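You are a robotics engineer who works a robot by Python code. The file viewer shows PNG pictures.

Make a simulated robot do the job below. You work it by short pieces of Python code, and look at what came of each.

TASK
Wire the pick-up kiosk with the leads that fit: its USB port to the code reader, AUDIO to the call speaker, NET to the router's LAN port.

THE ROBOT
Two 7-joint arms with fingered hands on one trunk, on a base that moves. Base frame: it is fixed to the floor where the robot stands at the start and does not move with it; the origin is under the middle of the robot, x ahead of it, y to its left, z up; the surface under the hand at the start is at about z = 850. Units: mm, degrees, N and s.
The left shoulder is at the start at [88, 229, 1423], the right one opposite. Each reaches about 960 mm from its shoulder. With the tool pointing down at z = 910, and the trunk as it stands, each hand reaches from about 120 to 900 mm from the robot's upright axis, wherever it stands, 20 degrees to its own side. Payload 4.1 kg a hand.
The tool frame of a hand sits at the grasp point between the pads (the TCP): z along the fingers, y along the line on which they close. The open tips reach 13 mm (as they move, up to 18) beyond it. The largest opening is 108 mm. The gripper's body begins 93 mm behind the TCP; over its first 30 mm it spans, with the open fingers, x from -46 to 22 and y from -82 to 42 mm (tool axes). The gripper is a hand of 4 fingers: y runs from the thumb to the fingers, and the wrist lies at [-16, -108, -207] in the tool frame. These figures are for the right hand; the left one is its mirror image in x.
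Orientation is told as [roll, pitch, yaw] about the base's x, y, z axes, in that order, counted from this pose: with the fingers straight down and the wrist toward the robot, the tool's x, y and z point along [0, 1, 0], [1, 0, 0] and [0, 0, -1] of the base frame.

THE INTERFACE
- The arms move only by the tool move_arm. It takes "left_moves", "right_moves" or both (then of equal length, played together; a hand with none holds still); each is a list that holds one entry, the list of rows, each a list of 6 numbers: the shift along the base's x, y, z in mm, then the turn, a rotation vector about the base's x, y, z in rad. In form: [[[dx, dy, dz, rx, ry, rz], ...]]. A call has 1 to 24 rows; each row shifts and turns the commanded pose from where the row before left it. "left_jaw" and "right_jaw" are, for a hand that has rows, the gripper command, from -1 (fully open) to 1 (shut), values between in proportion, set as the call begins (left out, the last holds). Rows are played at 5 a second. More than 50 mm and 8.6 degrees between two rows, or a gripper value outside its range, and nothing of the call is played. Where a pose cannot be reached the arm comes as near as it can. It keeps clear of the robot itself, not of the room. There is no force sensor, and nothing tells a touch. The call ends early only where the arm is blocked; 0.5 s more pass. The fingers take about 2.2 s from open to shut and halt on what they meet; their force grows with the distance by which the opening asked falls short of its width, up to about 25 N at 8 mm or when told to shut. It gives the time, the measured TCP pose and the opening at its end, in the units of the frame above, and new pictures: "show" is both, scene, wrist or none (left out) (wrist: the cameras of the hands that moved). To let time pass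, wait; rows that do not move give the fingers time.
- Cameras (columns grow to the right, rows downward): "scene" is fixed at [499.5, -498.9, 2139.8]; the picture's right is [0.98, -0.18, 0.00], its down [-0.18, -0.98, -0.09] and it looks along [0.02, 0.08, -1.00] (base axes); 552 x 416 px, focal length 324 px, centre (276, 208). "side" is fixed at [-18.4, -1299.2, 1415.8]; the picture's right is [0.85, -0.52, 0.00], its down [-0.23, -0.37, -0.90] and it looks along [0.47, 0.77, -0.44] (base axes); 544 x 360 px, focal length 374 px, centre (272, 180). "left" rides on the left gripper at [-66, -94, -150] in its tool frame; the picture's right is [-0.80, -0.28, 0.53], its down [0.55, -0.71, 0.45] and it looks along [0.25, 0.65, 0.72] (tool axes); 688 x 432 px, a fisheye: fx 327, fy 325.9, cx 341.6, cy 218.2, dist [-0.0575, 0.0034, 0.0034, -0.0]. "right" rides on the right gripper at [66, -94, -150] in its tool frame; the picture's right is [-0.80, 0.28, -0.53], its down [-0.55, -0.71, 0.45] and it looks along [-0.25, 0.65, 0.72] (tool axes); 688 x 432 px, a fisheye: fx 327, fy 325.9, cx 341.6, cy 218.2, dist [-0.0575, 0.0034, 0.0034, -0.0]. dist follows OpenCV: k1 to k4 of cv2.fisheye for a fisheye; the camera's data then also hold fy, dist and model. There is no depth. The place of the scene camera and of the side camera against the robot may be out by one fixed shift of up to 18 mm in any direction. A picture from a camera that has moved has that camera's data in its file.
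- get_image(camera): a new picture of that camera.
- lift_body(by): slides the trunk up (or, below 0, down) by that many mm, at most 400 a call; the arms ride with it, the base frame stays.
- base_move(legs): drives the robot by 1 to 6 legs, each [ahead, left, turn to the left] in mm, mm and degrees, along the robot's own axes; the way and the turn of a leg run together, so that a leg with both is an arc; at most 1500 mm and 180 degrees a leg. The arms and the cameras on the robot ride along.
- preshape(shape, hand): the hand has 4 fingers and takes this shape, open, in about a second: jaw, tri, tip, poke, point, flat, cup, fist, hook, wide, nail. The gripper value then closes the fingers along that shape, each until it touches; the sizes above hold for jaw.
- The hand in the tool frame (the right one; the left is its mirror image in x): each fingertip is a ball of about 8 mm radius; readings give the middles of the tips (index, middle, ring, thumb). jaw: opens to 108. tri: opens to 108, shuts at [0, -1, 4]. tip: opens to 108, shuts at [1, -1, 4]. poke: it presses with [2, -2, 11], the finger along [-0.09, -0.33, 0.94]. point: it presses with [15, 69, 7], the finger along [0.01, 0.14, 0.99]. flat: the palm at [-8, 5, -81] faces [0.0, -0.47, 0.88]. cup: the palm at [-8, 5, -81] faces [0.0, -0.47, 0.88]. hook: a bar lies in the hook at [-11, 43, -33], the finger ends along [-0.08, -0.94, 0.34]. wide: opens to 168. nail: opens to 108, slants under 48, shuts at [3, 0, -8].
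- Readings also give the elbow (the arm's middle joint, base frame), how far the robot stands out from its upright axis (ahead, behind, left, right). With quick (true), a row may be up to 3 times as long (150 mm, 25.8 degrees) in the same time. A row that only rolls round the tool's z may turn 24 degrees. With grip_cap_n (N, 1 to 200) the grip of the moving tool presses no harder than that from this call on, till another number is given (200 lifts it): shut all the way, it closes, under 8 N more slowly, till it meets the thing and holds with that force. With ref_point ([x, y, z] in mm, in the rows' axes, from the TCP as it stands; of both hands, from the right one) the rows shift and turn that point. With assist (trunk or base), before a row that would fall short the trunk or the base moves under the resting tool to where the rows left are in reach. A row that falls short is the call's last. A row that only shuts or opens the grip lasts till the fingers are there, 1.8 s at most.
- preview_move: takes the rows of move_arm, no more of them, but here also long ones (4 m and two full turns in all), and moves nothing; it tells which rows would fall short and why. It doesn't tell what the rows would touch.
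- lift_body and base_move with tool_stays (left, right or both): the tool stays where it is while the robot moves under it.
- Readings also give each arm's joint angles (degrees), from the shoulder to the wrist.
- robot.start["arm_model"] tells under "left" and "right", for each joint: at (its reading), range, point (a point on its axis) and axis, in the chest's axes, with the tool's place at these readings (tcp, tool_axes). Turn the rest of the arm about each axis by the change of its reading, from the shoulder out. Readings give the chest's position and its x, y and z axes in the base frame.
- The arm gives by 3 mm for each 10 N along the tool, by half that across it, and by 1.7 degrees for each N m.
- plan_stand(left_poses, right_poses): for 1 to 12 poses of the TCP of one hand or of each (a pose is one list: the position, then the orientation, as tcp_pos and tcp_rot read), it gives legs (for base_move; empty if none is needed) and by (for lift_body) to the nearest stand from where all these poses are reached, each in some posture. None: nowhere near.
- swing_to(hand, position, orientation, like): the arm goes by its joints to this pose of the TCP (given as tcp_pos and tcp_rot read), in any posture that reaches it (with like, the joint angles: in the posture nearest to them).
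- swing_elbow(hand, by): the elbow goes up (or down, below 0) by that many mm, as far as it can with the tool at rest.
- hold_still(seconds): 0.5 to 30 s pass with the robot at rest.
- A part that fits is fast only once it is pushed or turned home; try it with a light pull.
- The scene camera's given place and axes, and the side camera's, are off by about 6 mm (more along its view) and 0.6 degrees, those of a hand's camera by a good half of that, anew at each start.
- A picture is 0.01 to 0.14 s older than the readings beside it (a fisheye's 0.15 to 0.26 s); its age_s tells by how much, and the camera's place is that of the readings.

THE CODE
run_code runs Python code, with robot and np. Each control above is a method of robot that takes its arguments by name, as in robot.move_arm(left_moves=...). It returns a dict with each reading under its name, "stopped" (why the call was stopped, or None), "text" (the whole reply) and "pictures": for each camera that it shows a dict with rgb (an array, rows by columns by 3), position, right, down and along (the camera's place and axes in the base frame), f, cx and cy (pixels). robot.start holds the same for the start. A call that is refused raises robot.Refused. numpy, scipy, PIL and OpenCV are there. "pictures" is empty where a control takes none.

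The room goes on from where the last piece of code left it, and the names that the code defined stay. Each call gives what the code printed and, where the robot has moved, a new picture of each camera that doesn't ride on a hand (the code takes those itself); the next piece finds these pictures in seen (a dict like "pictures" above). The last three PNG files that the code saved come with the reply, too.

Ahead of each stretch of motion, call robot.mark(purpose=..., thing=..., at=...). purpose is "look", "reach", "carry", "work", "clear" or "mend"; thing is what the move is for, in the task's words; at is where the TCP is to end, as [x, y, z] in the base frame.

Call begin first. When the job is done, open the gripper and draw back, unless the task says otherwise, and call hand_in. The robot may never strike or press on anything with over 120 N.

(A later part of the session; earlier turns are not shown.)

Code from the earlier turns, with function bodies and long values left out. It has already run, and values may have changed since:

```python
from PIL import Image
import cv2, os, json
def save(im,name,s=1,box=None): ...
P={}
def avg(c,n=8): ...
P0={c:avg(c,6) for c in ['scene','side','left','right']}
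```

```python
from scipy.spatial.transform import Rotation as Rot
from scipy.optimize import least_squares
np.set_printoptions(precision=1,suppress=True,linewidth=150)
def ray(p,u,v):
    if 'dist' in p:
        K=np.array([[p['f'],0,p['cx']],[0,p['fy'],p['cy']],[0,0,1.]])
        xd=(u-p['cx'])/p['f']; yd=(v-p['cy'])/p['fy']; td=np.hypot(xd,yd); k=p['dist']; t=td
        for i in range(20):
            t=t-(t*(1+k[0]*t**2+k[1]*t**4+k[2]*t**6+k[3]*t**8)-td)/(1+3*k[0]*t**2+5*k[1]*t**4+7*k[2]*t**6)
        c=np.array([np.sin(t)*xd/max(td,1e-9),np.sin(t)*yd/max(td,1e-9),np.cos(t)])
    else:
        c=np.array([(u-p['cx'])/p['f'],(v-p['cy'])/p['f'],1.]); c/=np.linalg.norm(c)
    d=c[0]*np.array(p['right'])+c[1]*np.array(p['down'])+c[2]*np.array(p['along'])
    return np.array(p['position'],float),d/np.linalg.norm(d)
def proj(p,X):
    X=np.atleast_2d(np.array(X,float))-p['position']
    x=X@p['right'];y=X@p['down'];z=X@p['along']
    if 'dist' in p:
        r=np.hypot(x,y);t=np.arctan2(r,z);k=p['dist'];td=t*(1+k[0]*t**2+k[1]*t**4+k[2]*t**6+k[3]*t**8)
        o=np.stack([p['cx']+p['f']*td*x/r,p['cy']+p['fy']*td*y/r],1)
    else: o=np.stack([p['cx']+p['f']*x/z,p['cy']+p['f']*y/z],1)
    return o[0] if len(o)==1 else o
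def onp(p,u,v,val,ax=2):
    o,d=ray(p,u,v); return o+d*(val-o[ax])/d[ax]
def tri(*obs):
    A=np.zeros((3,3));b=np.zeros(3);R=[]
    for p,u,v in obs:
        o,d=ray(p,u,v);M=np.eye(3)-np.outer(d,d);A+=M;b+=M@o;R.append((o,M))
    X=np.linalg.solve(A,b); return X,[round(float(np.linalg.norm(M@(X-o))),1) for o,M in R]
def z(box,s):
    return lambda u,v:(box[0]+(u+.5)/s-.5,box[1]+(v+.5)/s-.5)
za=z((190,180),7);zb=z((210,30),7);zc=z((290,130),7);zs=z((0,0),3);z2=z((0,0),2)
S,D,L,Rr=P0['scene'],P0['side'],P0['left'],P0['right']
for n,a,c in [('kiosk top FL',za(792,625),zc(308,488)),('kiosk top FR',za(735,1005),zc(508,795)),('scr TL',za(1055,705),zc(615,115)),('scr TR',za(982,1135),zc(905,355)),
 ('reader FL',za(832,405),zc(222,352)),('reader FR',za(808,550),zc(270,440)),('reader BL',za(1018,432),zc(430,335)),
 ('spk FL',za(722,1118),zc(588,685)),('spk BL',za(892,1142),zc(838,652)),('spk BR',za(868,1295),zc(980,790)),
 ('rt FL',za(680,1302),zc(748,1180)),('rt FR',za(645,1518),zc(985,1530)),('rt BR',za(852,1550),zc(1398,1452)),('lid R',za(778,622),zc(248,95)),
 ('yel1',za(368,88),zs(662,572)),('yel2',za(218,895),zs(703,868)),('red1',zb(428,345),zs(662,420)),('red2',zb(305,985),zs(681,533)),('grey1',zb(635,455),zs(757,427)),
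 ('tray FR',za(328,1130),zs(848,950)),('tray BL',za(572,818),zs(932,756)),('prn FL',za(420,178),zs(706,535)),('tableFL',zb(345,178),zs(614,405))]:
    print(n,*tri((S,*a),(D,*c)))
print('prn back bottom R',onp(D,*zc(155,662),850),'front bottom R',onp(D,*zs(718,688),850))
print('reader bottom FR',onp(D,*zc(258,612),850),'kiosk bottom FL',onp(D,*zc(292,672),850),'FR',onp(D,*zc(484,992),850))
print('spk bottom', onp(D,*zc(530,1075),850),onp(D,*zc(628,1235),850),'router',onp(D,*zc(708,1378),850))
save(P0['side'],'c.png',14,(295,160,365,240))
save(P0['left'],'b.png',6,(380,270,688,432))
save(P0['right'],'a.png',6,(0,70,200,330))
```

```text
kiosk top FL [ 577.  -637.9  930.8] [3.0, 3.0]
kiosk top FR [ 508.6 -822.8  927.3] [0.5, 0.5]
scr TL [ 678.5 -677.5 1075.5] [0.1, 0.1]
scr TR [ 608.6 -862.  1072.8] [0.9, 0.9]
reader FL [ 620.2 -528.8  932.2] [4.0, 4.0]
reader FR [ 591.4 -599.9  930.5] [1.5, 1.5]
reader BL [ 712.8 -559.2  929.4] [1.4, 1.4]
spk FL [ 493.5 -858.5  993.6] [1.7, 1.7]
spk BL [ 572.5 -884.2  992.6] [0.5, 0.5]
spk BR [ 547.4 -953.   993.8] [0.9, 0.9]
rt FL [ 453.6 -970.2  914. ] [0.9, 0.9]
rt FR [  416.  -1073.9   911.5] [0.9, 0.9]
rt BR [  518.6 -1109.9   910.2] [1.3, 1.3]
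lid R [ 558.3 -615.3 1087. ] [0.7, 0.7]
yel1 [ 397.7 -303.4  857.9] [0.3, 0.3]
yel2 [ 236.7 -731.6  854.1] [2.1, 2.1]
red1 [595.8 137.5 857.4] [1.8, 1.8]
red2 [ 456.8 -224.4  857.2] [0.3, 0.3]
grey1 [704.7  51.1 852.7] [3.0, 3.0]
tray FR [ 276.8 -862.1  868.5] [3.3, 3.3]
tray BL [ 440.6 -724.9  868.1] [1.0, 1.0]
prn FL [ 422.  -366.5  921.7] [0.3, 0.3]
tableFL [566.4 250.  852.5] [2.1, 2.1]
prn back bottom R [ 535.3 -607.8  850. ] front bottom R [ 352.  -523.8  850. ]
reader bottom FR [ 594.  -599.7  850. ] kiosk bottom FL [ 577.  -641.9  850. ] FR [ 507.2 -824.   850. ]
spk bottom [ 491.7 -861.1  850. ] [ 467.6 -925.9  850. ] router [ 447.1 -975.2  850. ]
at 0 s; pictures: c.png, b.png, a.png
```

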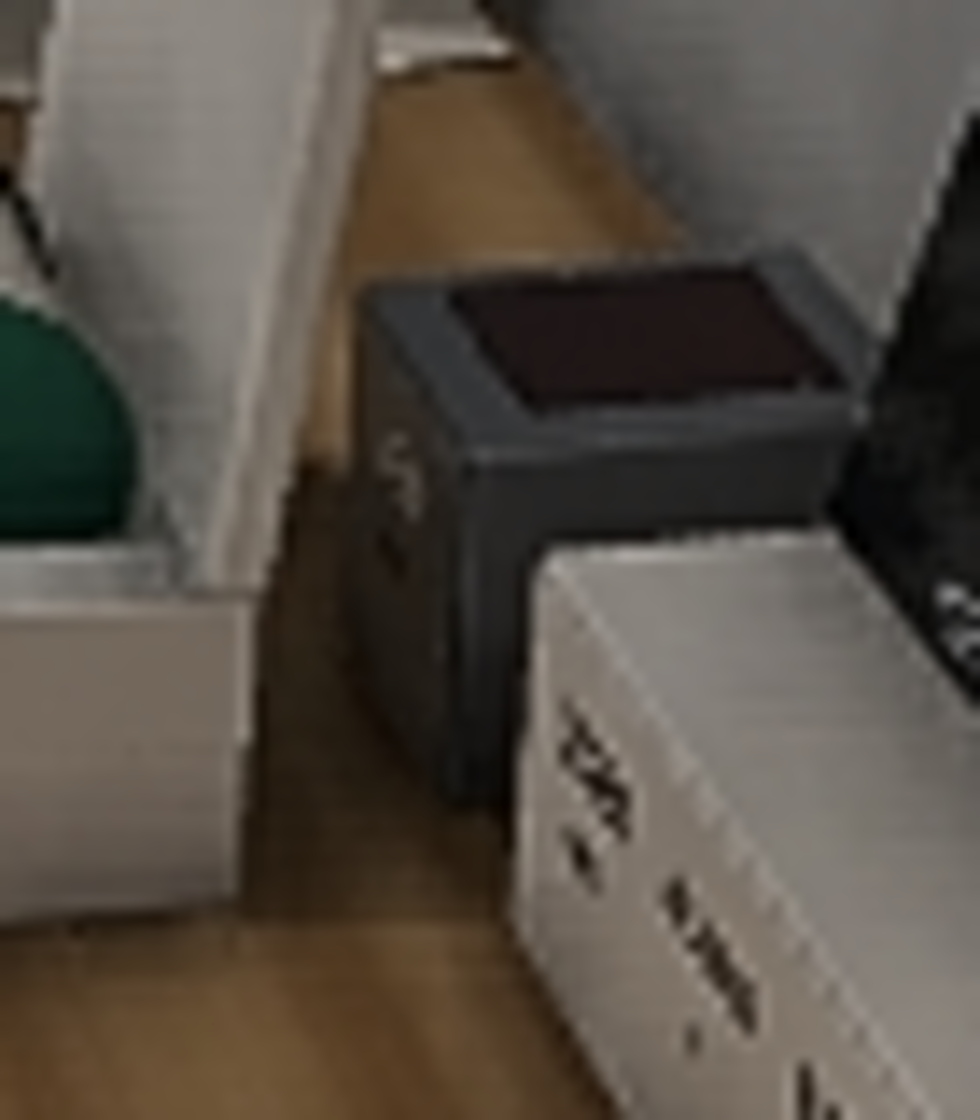

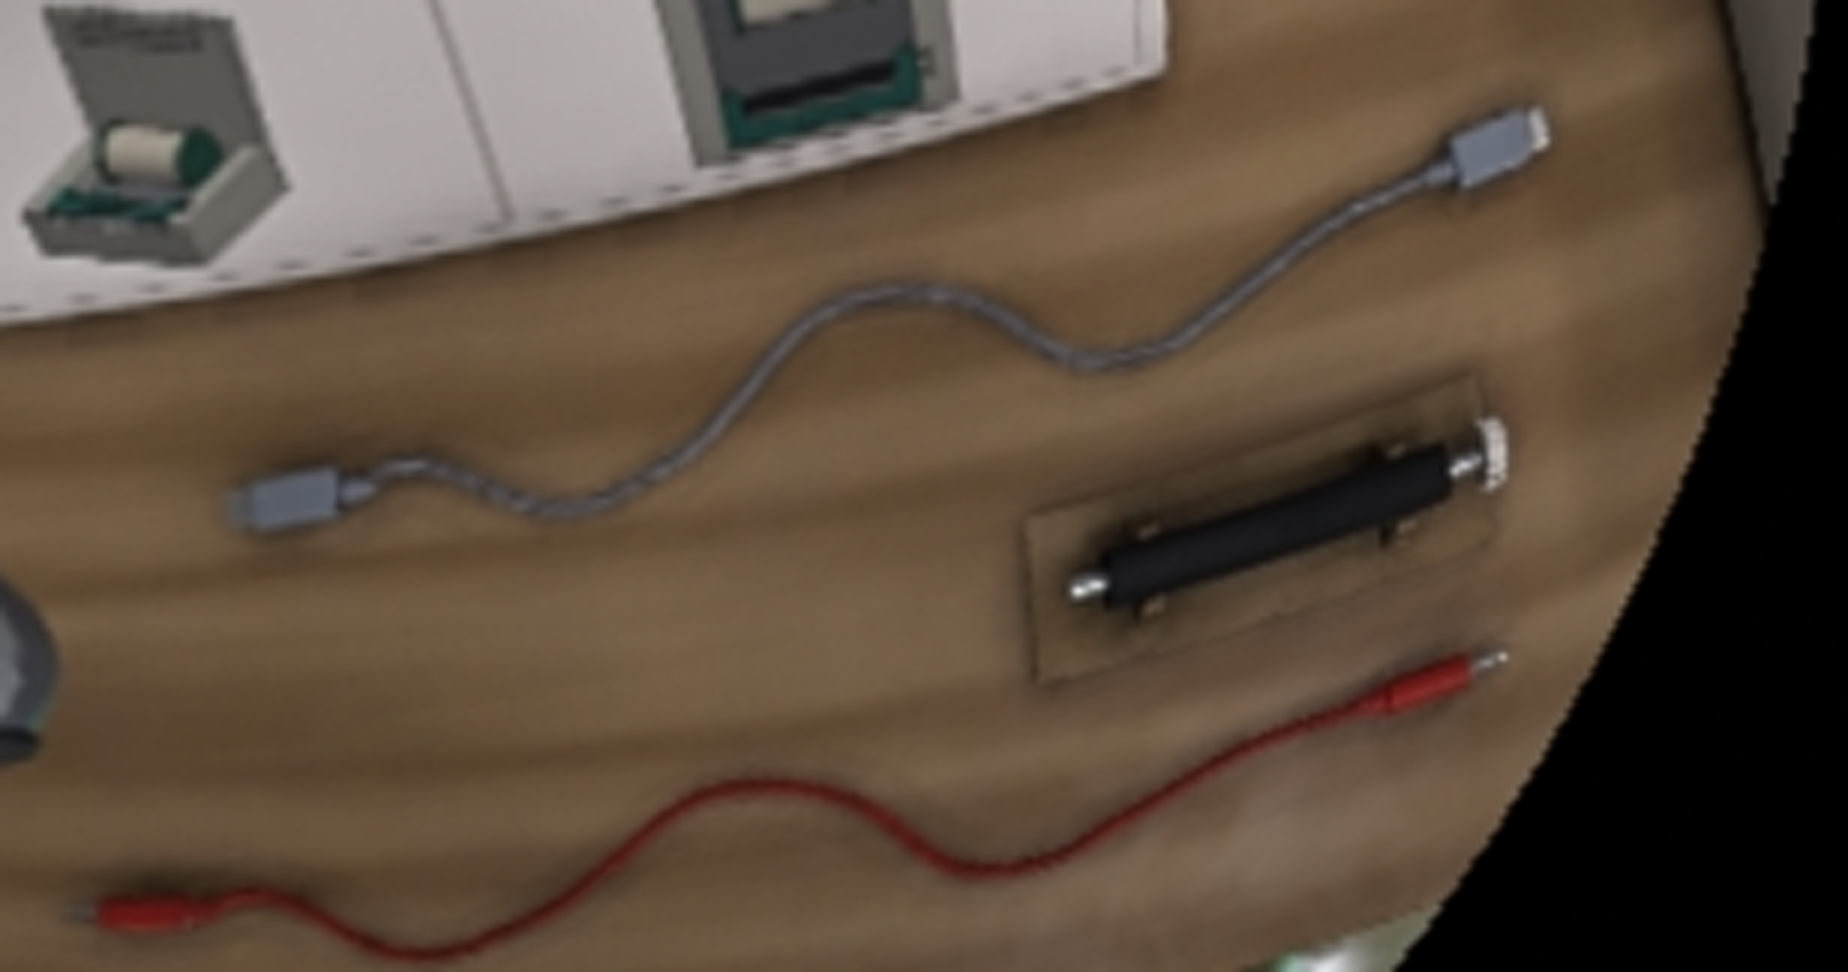

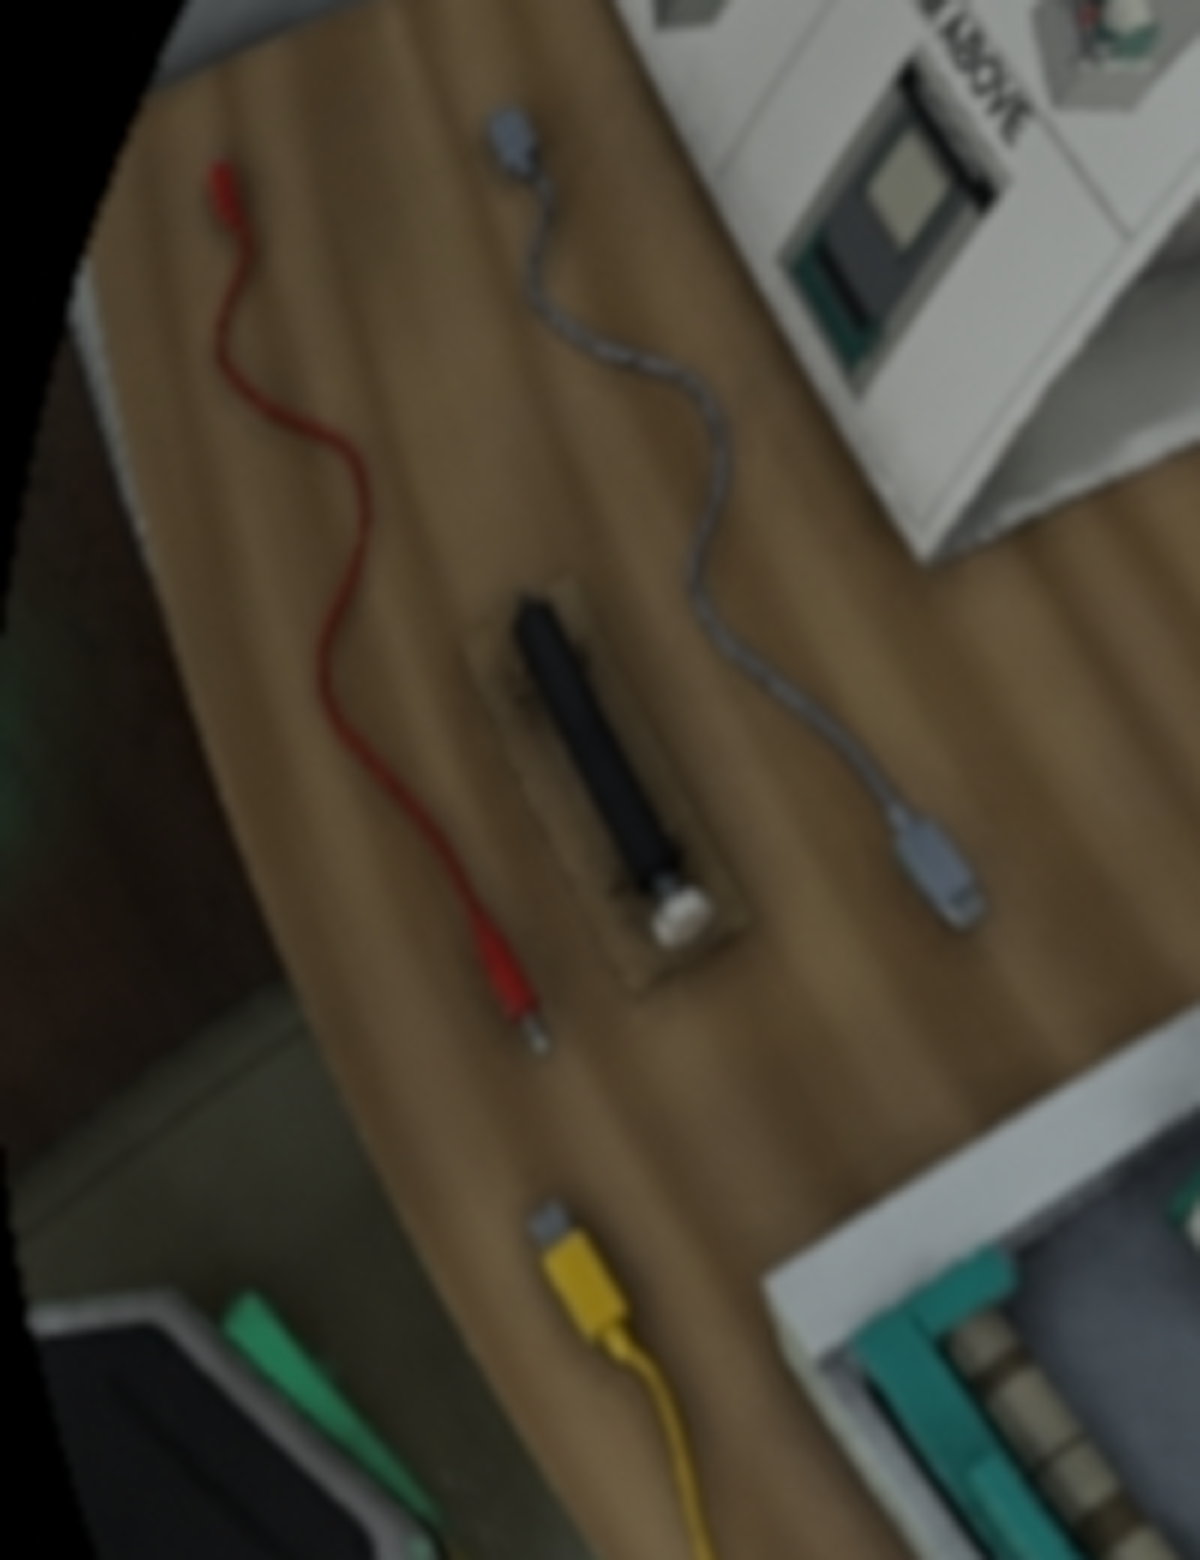

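```python
import time
TH=np.radians(-20.3)
def setB(th):
    global TH,RB
    TH=th; RB=Rot.from_euler('z',TH).as_matrix()
setB(TH)
def B(X): return np.asarray(X,float)@RB      # base -> bench
def W(X): return np.asarray(X,float)@RB.T    # bench -> base
def ona(p,u,v,a,ax=0):
    o,d=ray(p,u,v);o=B(o);d=B(d);return o+d*(a-o[ax])/d[ax]
z14=z((295,160),14)
for n,uv in [('reader',z14(392,550)),('usb',zc(324,636)),('audio',zc(381,731)),('net',zc(450,835)),('spk',zc(590,1062)),('lan',zc(773,1357)),('wan',zc(877,1523))]:
    print(n,ona(D,*uv,762))
zl=z((380,270),6); zr=z((0,70),6)
print('grey2', [B(onp(L,*zl(*q),856)) for q in [(1545,128),(1527,133),(1457,163),(1420,177)]])
print('grey2 R', [B(onp(Rr,*zr(*q),856)) for q in [(972,922),(962,895),(912,835),(893,803)]])
print('grey1', [B(onp(L,*zl(*q),856)) for q in [(228,510),(250,507),(337,492),(378,485)]])
print('red2', [B(onp(L,*zl(*q),855)) for q in [(1507,657),(1470,668),(1390,697),(1350,710)]])
print('red1', [B(onp(L,*zl(*q),855)) for q in [(65,913),(98,914),(190,914),(225,908)]])
print('yel1 R', [B(onp(Rr,*zr(*q),860)) for q in [(540,1208),(560,1242),(608,1322),(628,1355)]])
for n,uv,zz in [('prn FL',za(420,178),921),('prn BL',za(755,255),921),('prn BR',za(690,578),921),('lidL',za(853,250),1087),('lidR',za(778,622),1087),('tab FR',za(42,1400),850),('tab BR',za(890,1558),850),('tab FL',zb(345,178),850),('sheet FR',zb(672,948),850),('sheet BR',zb(998,1008),850),('crad',zb(372,1045),852),('crad',zb(440,1060),852),('crad',zb(490,815),852),('tray',za(328,1130),870),('tray',za(500,1165),870),('tray',za(572,818),870),('tray',za(402,785),870)]:
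    print(n,B(onp(S,*uv,zz)))
def ortho(p,zz,a0,a1,b0,b1,s=1.5):
    bb,aa=np.meshgrid(np.arange(b1,b0,-1/s),np.arange(a1,a0,-1/s))
    X=W(np.stack([aa.ravel(),bb.ravel(),np.full(aa.size,zz)],1)); uv=proj(p,X).astype(np.float32)
    im=cv2.remap(np.ascontiguousarray(p['rgb']),uv[:,0].reshape(aa.shape),uv[:,1].reshape(aa.shape),cv2.INTER_CUBIC)
    return im
def grid(im,a1,b1,s,step=50):
    im=im.copy();H,Wd=im.shape[:2]
    for a in range(int(a1//step*step),int(a1-H/s),-step):
        y=int(round((a1-a)*s));cv2.line(im,(0,y),(12,y),(0,255,255),1);cv2.putText(im,str(a),(14,y+4),0,.45,(0,255,255),1)
        for b in range(int(b1//step*step),int(b1-Wd/s),-step):
            x=int(round((b1-b)*s));cv2.circle(im,(x,y),1,(0,255,255),-1)
    for b in range(int(b1//step*step),int(b1-Wd/s),-step):
        x=int(round((b1-b)*s));cv2.line(im,(x,0),(x,12),(0,255,255),1);cv2.putText(im,str(b),(x-15,26),0,.45,(0,255,255),1)
    return im
save(grid(ortho(S,853,400,950,-950,480,1.2),950,480,1.2),'a.png')
save(P0['side'],'b.png',10,(225,115,340,240))
```

```text
reader [ 762.  -322.6  891.5]
usb [ 762.  -435.3  887.6]
audio [ 762.  -494.9  884.5]
net [ 762.  -558.3  885.1]
spk [ 762.  -667.4  881. ]
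lan [ 762.  -778.9  877.4]
wan [ 762.  -830.7  876.1]
grey2 [array([ 643.9, -138.7,  856. ]), array([ 644.6, -131.8,  856. ]), array([ 644.1, -104.8,  856. ]), array([644.2, -91. , 856. ])]
grey2 R [array([ 636., -141.,  856.]), array([ 638.3, -131.4,  856. ]), array([ 635.2, -104.7,  856. ]), array([635.6, -91.5, 856. ])]
grey1 [array([632.9, 293.1, 856. ]), array([633. , 285.9, 856. ]), array([633.9, 257.9, 856. ]), array([634.1, 244.9, 856. ])]
red2 [array([496.2, -98.5, 855. ]), array([497.3, -85.6, 855. ]), array([497.7, -58.5, 855. ]), array([498.1, -45.2, 855. ])]
red1 [array([502.7, 349.4, 855. ]), array([502.3, 338.3, 855. ]), array([501.4, 308.1, 855. ]), array([503. , 296.9, 855. ])]
yel1 R [array([ 462.7, -141.1,  860. ]), array([ 462.9, -153.1,  860. ]), array([ 462.9, -180.8,  860. ]), array([ 462.8, -192.1,  860. ])]
prn FL [ 523.2 -197.3  921. ]
prn BL [ 708.4 -207.2  921. ]
prn BR [ 703.  -382.9  921. ]
lidL [ 743.8 -209.  1087. ]
lidR [ 737.8 -383.6 1087. ]
tab FR [ 432.9 -886.9  850. ]
tab BR [ 902.6 -888.5  850. ]
tab FL [442.  432.8 850. ]
sheet FR [710.3   7.2 850. ]
sheet BR [901.2   4.9 850. ]
crad [549.6 -78.8 852. ]
crad [589.6 -80.6 852. ]
crad [593.3  65.8 852. ]
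tray [ 562.  -712.8  870. ]
tray [ 657.3 -714.9  870. ]
tray [ 663.7 -526.4  870. ]
tray [ 568.5 -524.9  870. ]
at 0 s; pictures: a.png, b.png
```

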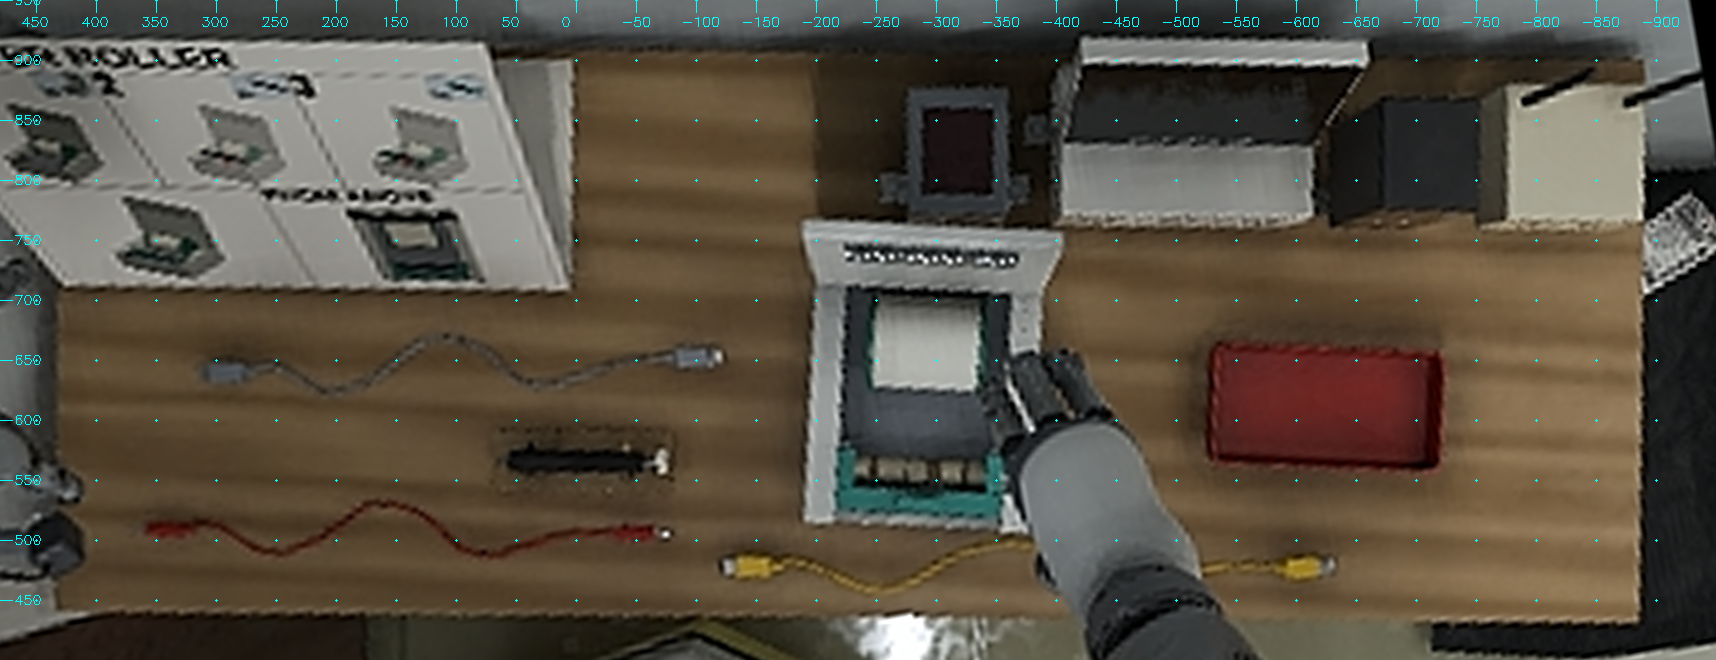

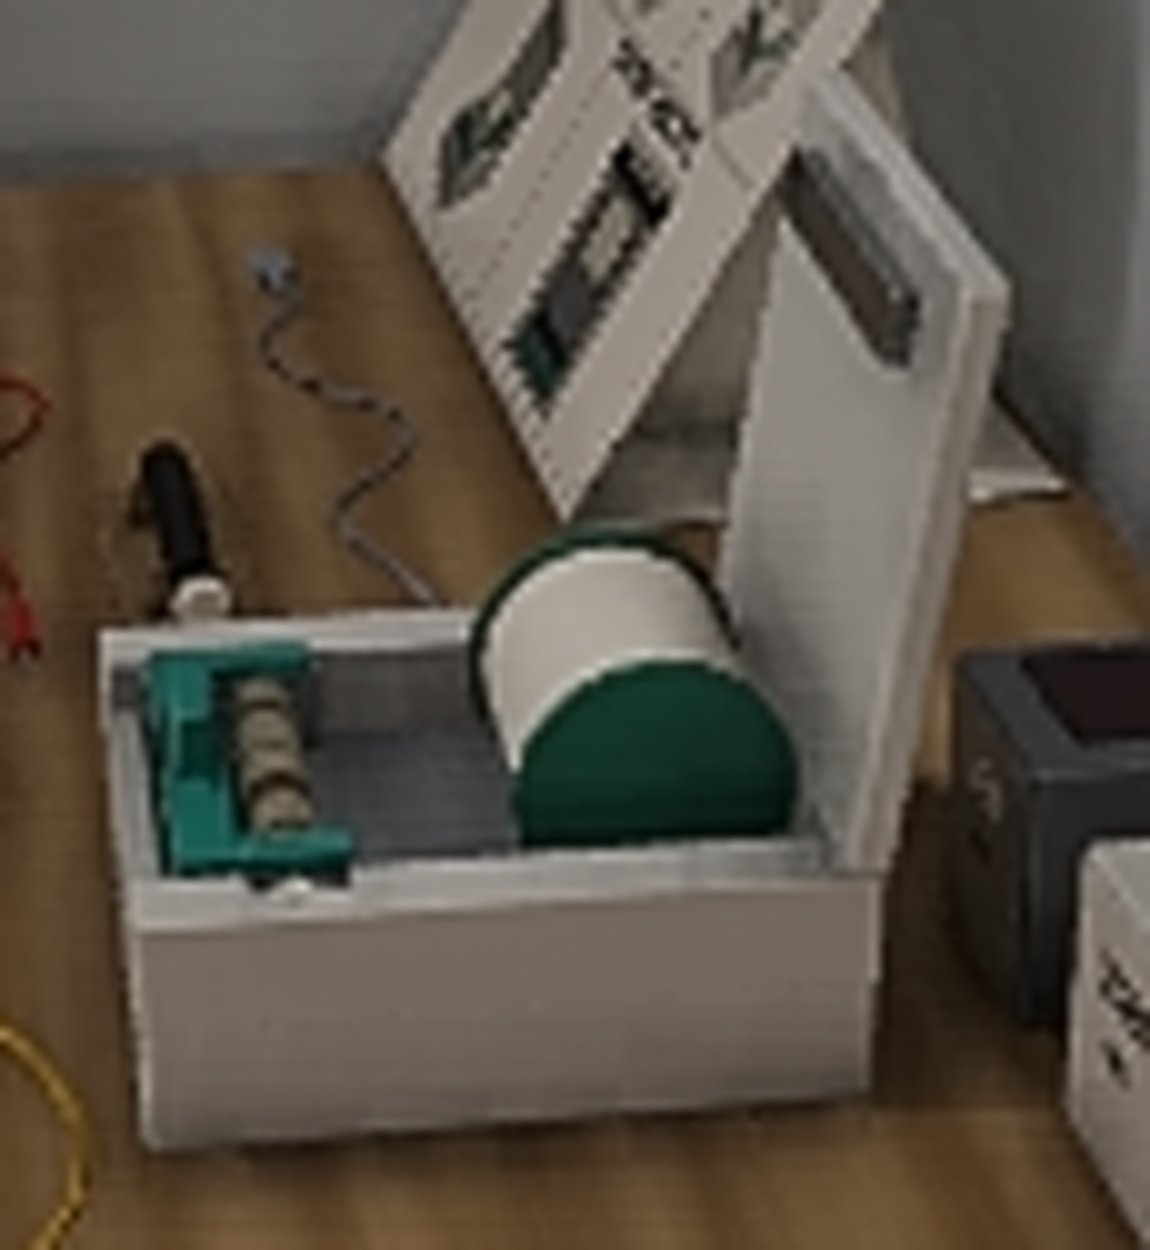

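```python
robot.mark(purpose='reach',thing='USB lead',at=[float(v) for v in W([644,-118,858])])
r=robot.preshape(shape='nail',hand='left')
r=robot.preshape(shape='nail',hand='right')
print(r['text'])
ST=r
P1={c:avg(c,4) for c in ['scene','side','left','right']}
save(P1['side'],'a.png',10,(200,0,320,90));save(P1['left'],'b.png',2);save(P1['scene'],'c.png',10,(200,220,300,300))
```

```text
time: 1.8
left_tcp_pos: [651.4, -39.3, 1281.0]
left_tcp_rot: [0.1, 0.1, 0.1]
left_width: 103.7
left_shape: nail
left_fingertips: [[-1.1, 60.1, 3.8], [10.4, -4.3, -51.2], [26.9, -7.3, -59.2], [7.3, -60.8, 1.9]]
left_joint angles: [126.1, 34.3, -116.9, 109.5, 76.3, -51.3, 107.1]
left_elbow: [397.9, 250.4, 1647.6]
right_tcp_pos: [397.3, -543.7, 1270.2]
right_tcp_rot: [0.1, 0.1, 0.0]
right_width: 100.0
right_shape: nail
right_fingertips: [[1.0, 60.2, 3.6], [-10.1, -3.9, -46.3], [-27.9, -8.3, -57.9], [-7.3, -61.3, 2.5]]
right_joint angles: [-19.6, 68.7, 48.1, 134.6, 78.7, -89.8, 23.5]
right_elbow: [11.1, -603.9, 1280.6]
trunk travel left (down, up): [-897.0, 43.0]
robot x, y, heading: [1.3, 0.8, -0.1]
stands out: [721.0, 289.0, 321.0, 679.0]
chest position: [4.8, -4.3, 1390.6]
chest axes: [[1.0, 0.0, -0.0029], [0.0, 1.0, 0.0022], [0.0029, -0.0022, 1.0]]
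at 6 s; pictures: scene, side, a.png, b.png, c.png
```

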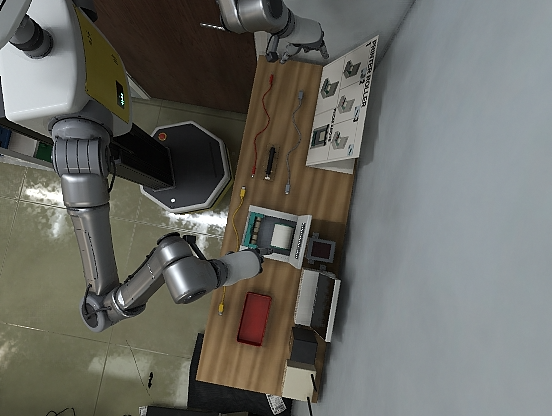

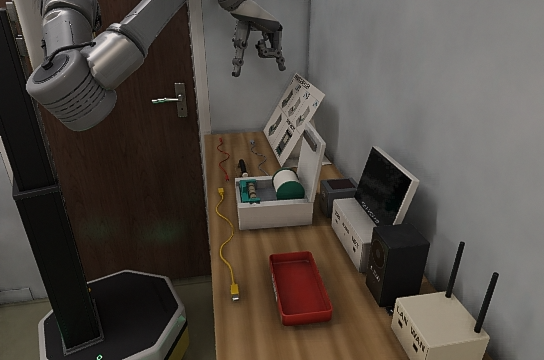

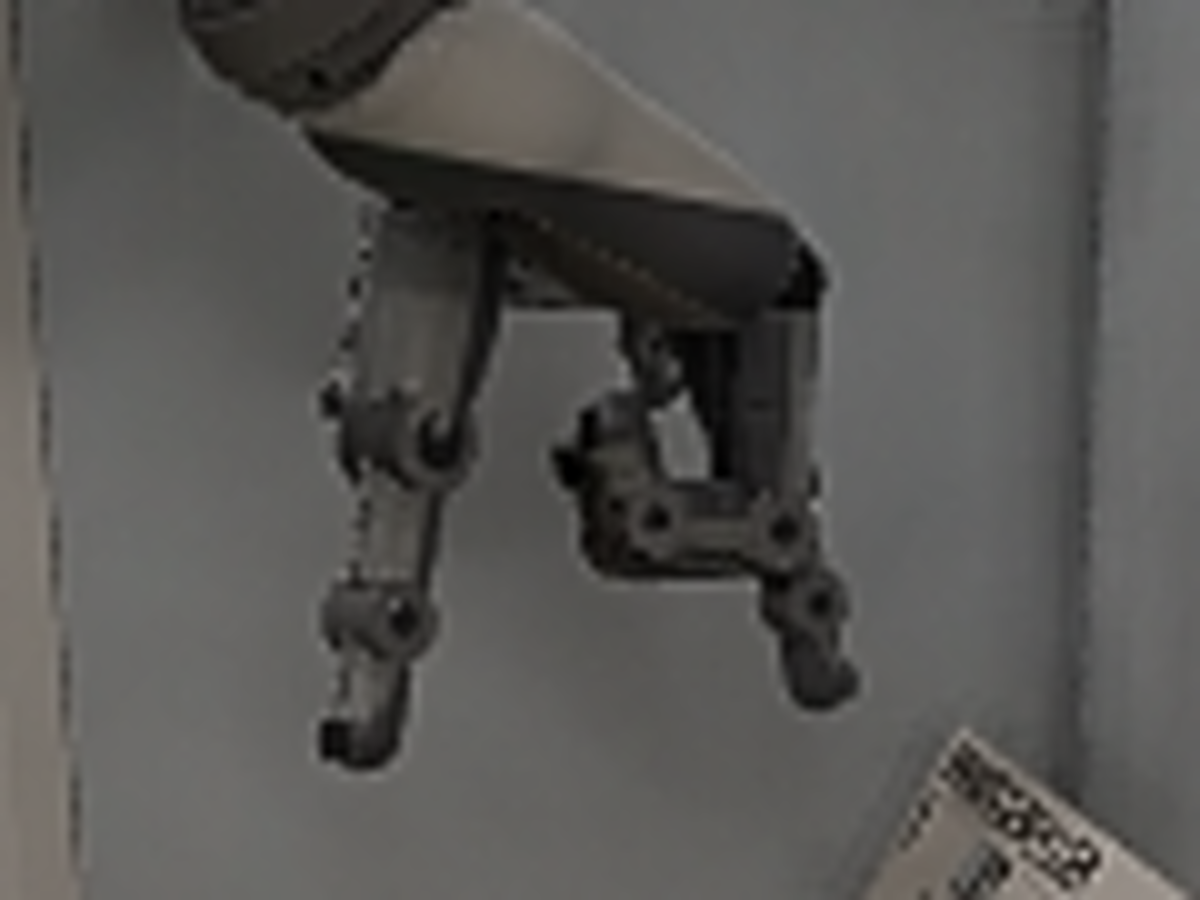

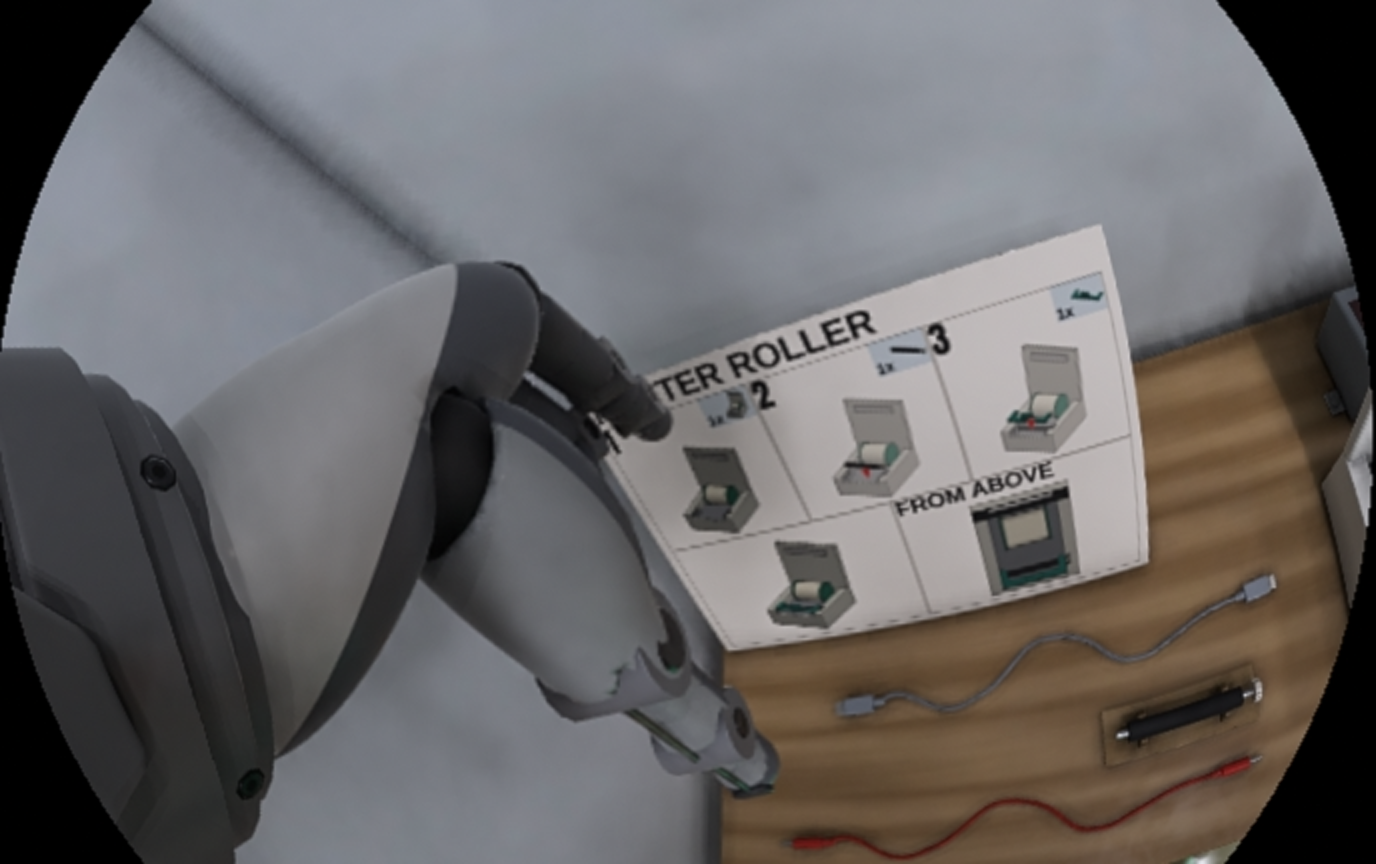

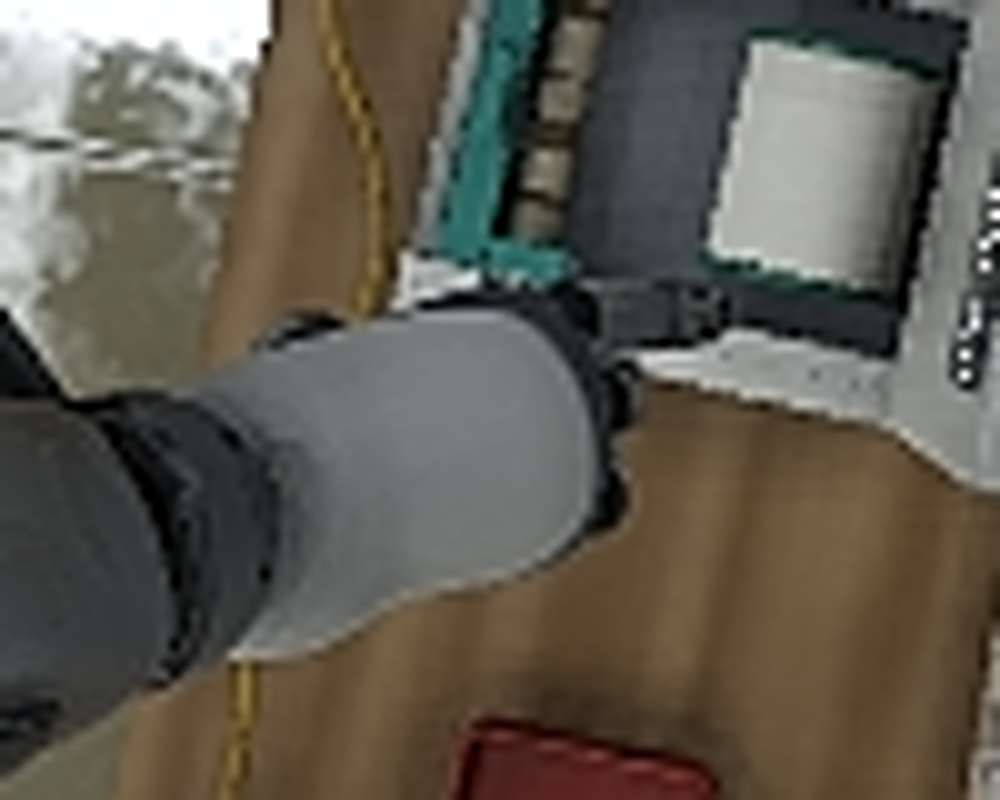

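```python
im=P1['scene']['rgb'].astype(float)/255
g=(im**0.6*255).astype(np.uint8)
save(g,'a.png',4,(0,90,340,416))
g=((P1['side']['rgb']/255.)**0.6*255).astype(np.uint8)
save(g,'b.png',4,(0,150,300,360))
save(P1['left'],'c.png',8,(270,150,410,410))
for n,uv,zz in [('mat',(196,333),0),('mat',(188,385),0),('thing',(150,380),0),('box',(140,408),0),('base front',(231,165),150),('base R',(175,213),150),('base L',(190,122),150)]:
    print(n,B(onp(S,*uv,zz)),onp(S,*uv,zz))
```

```text
mat [ 242.7 -995.1    0. ] [ -117.6 -1017.5     0. ]
mat [  254.6 -1317.9     0. ] [ -218.4 -1324.3     0. ]
thing [   11.2 -1329.5     0. ] [ -450.7 -1250.8     0. ]
box [  -16.1 -1506.1     0. ] [ -537.6 -1407.      0. ]
base front [289.2  91.  150. ] [302.8 -15.  150. ]
base R [   4.7 -263.5  150. ] [ -87.1 -248.8  150. ]
base L [-16.4 317.3 150. ] [ 94.7 303.3 150. ]
at 6 s; pictures: a.png, b.png
```

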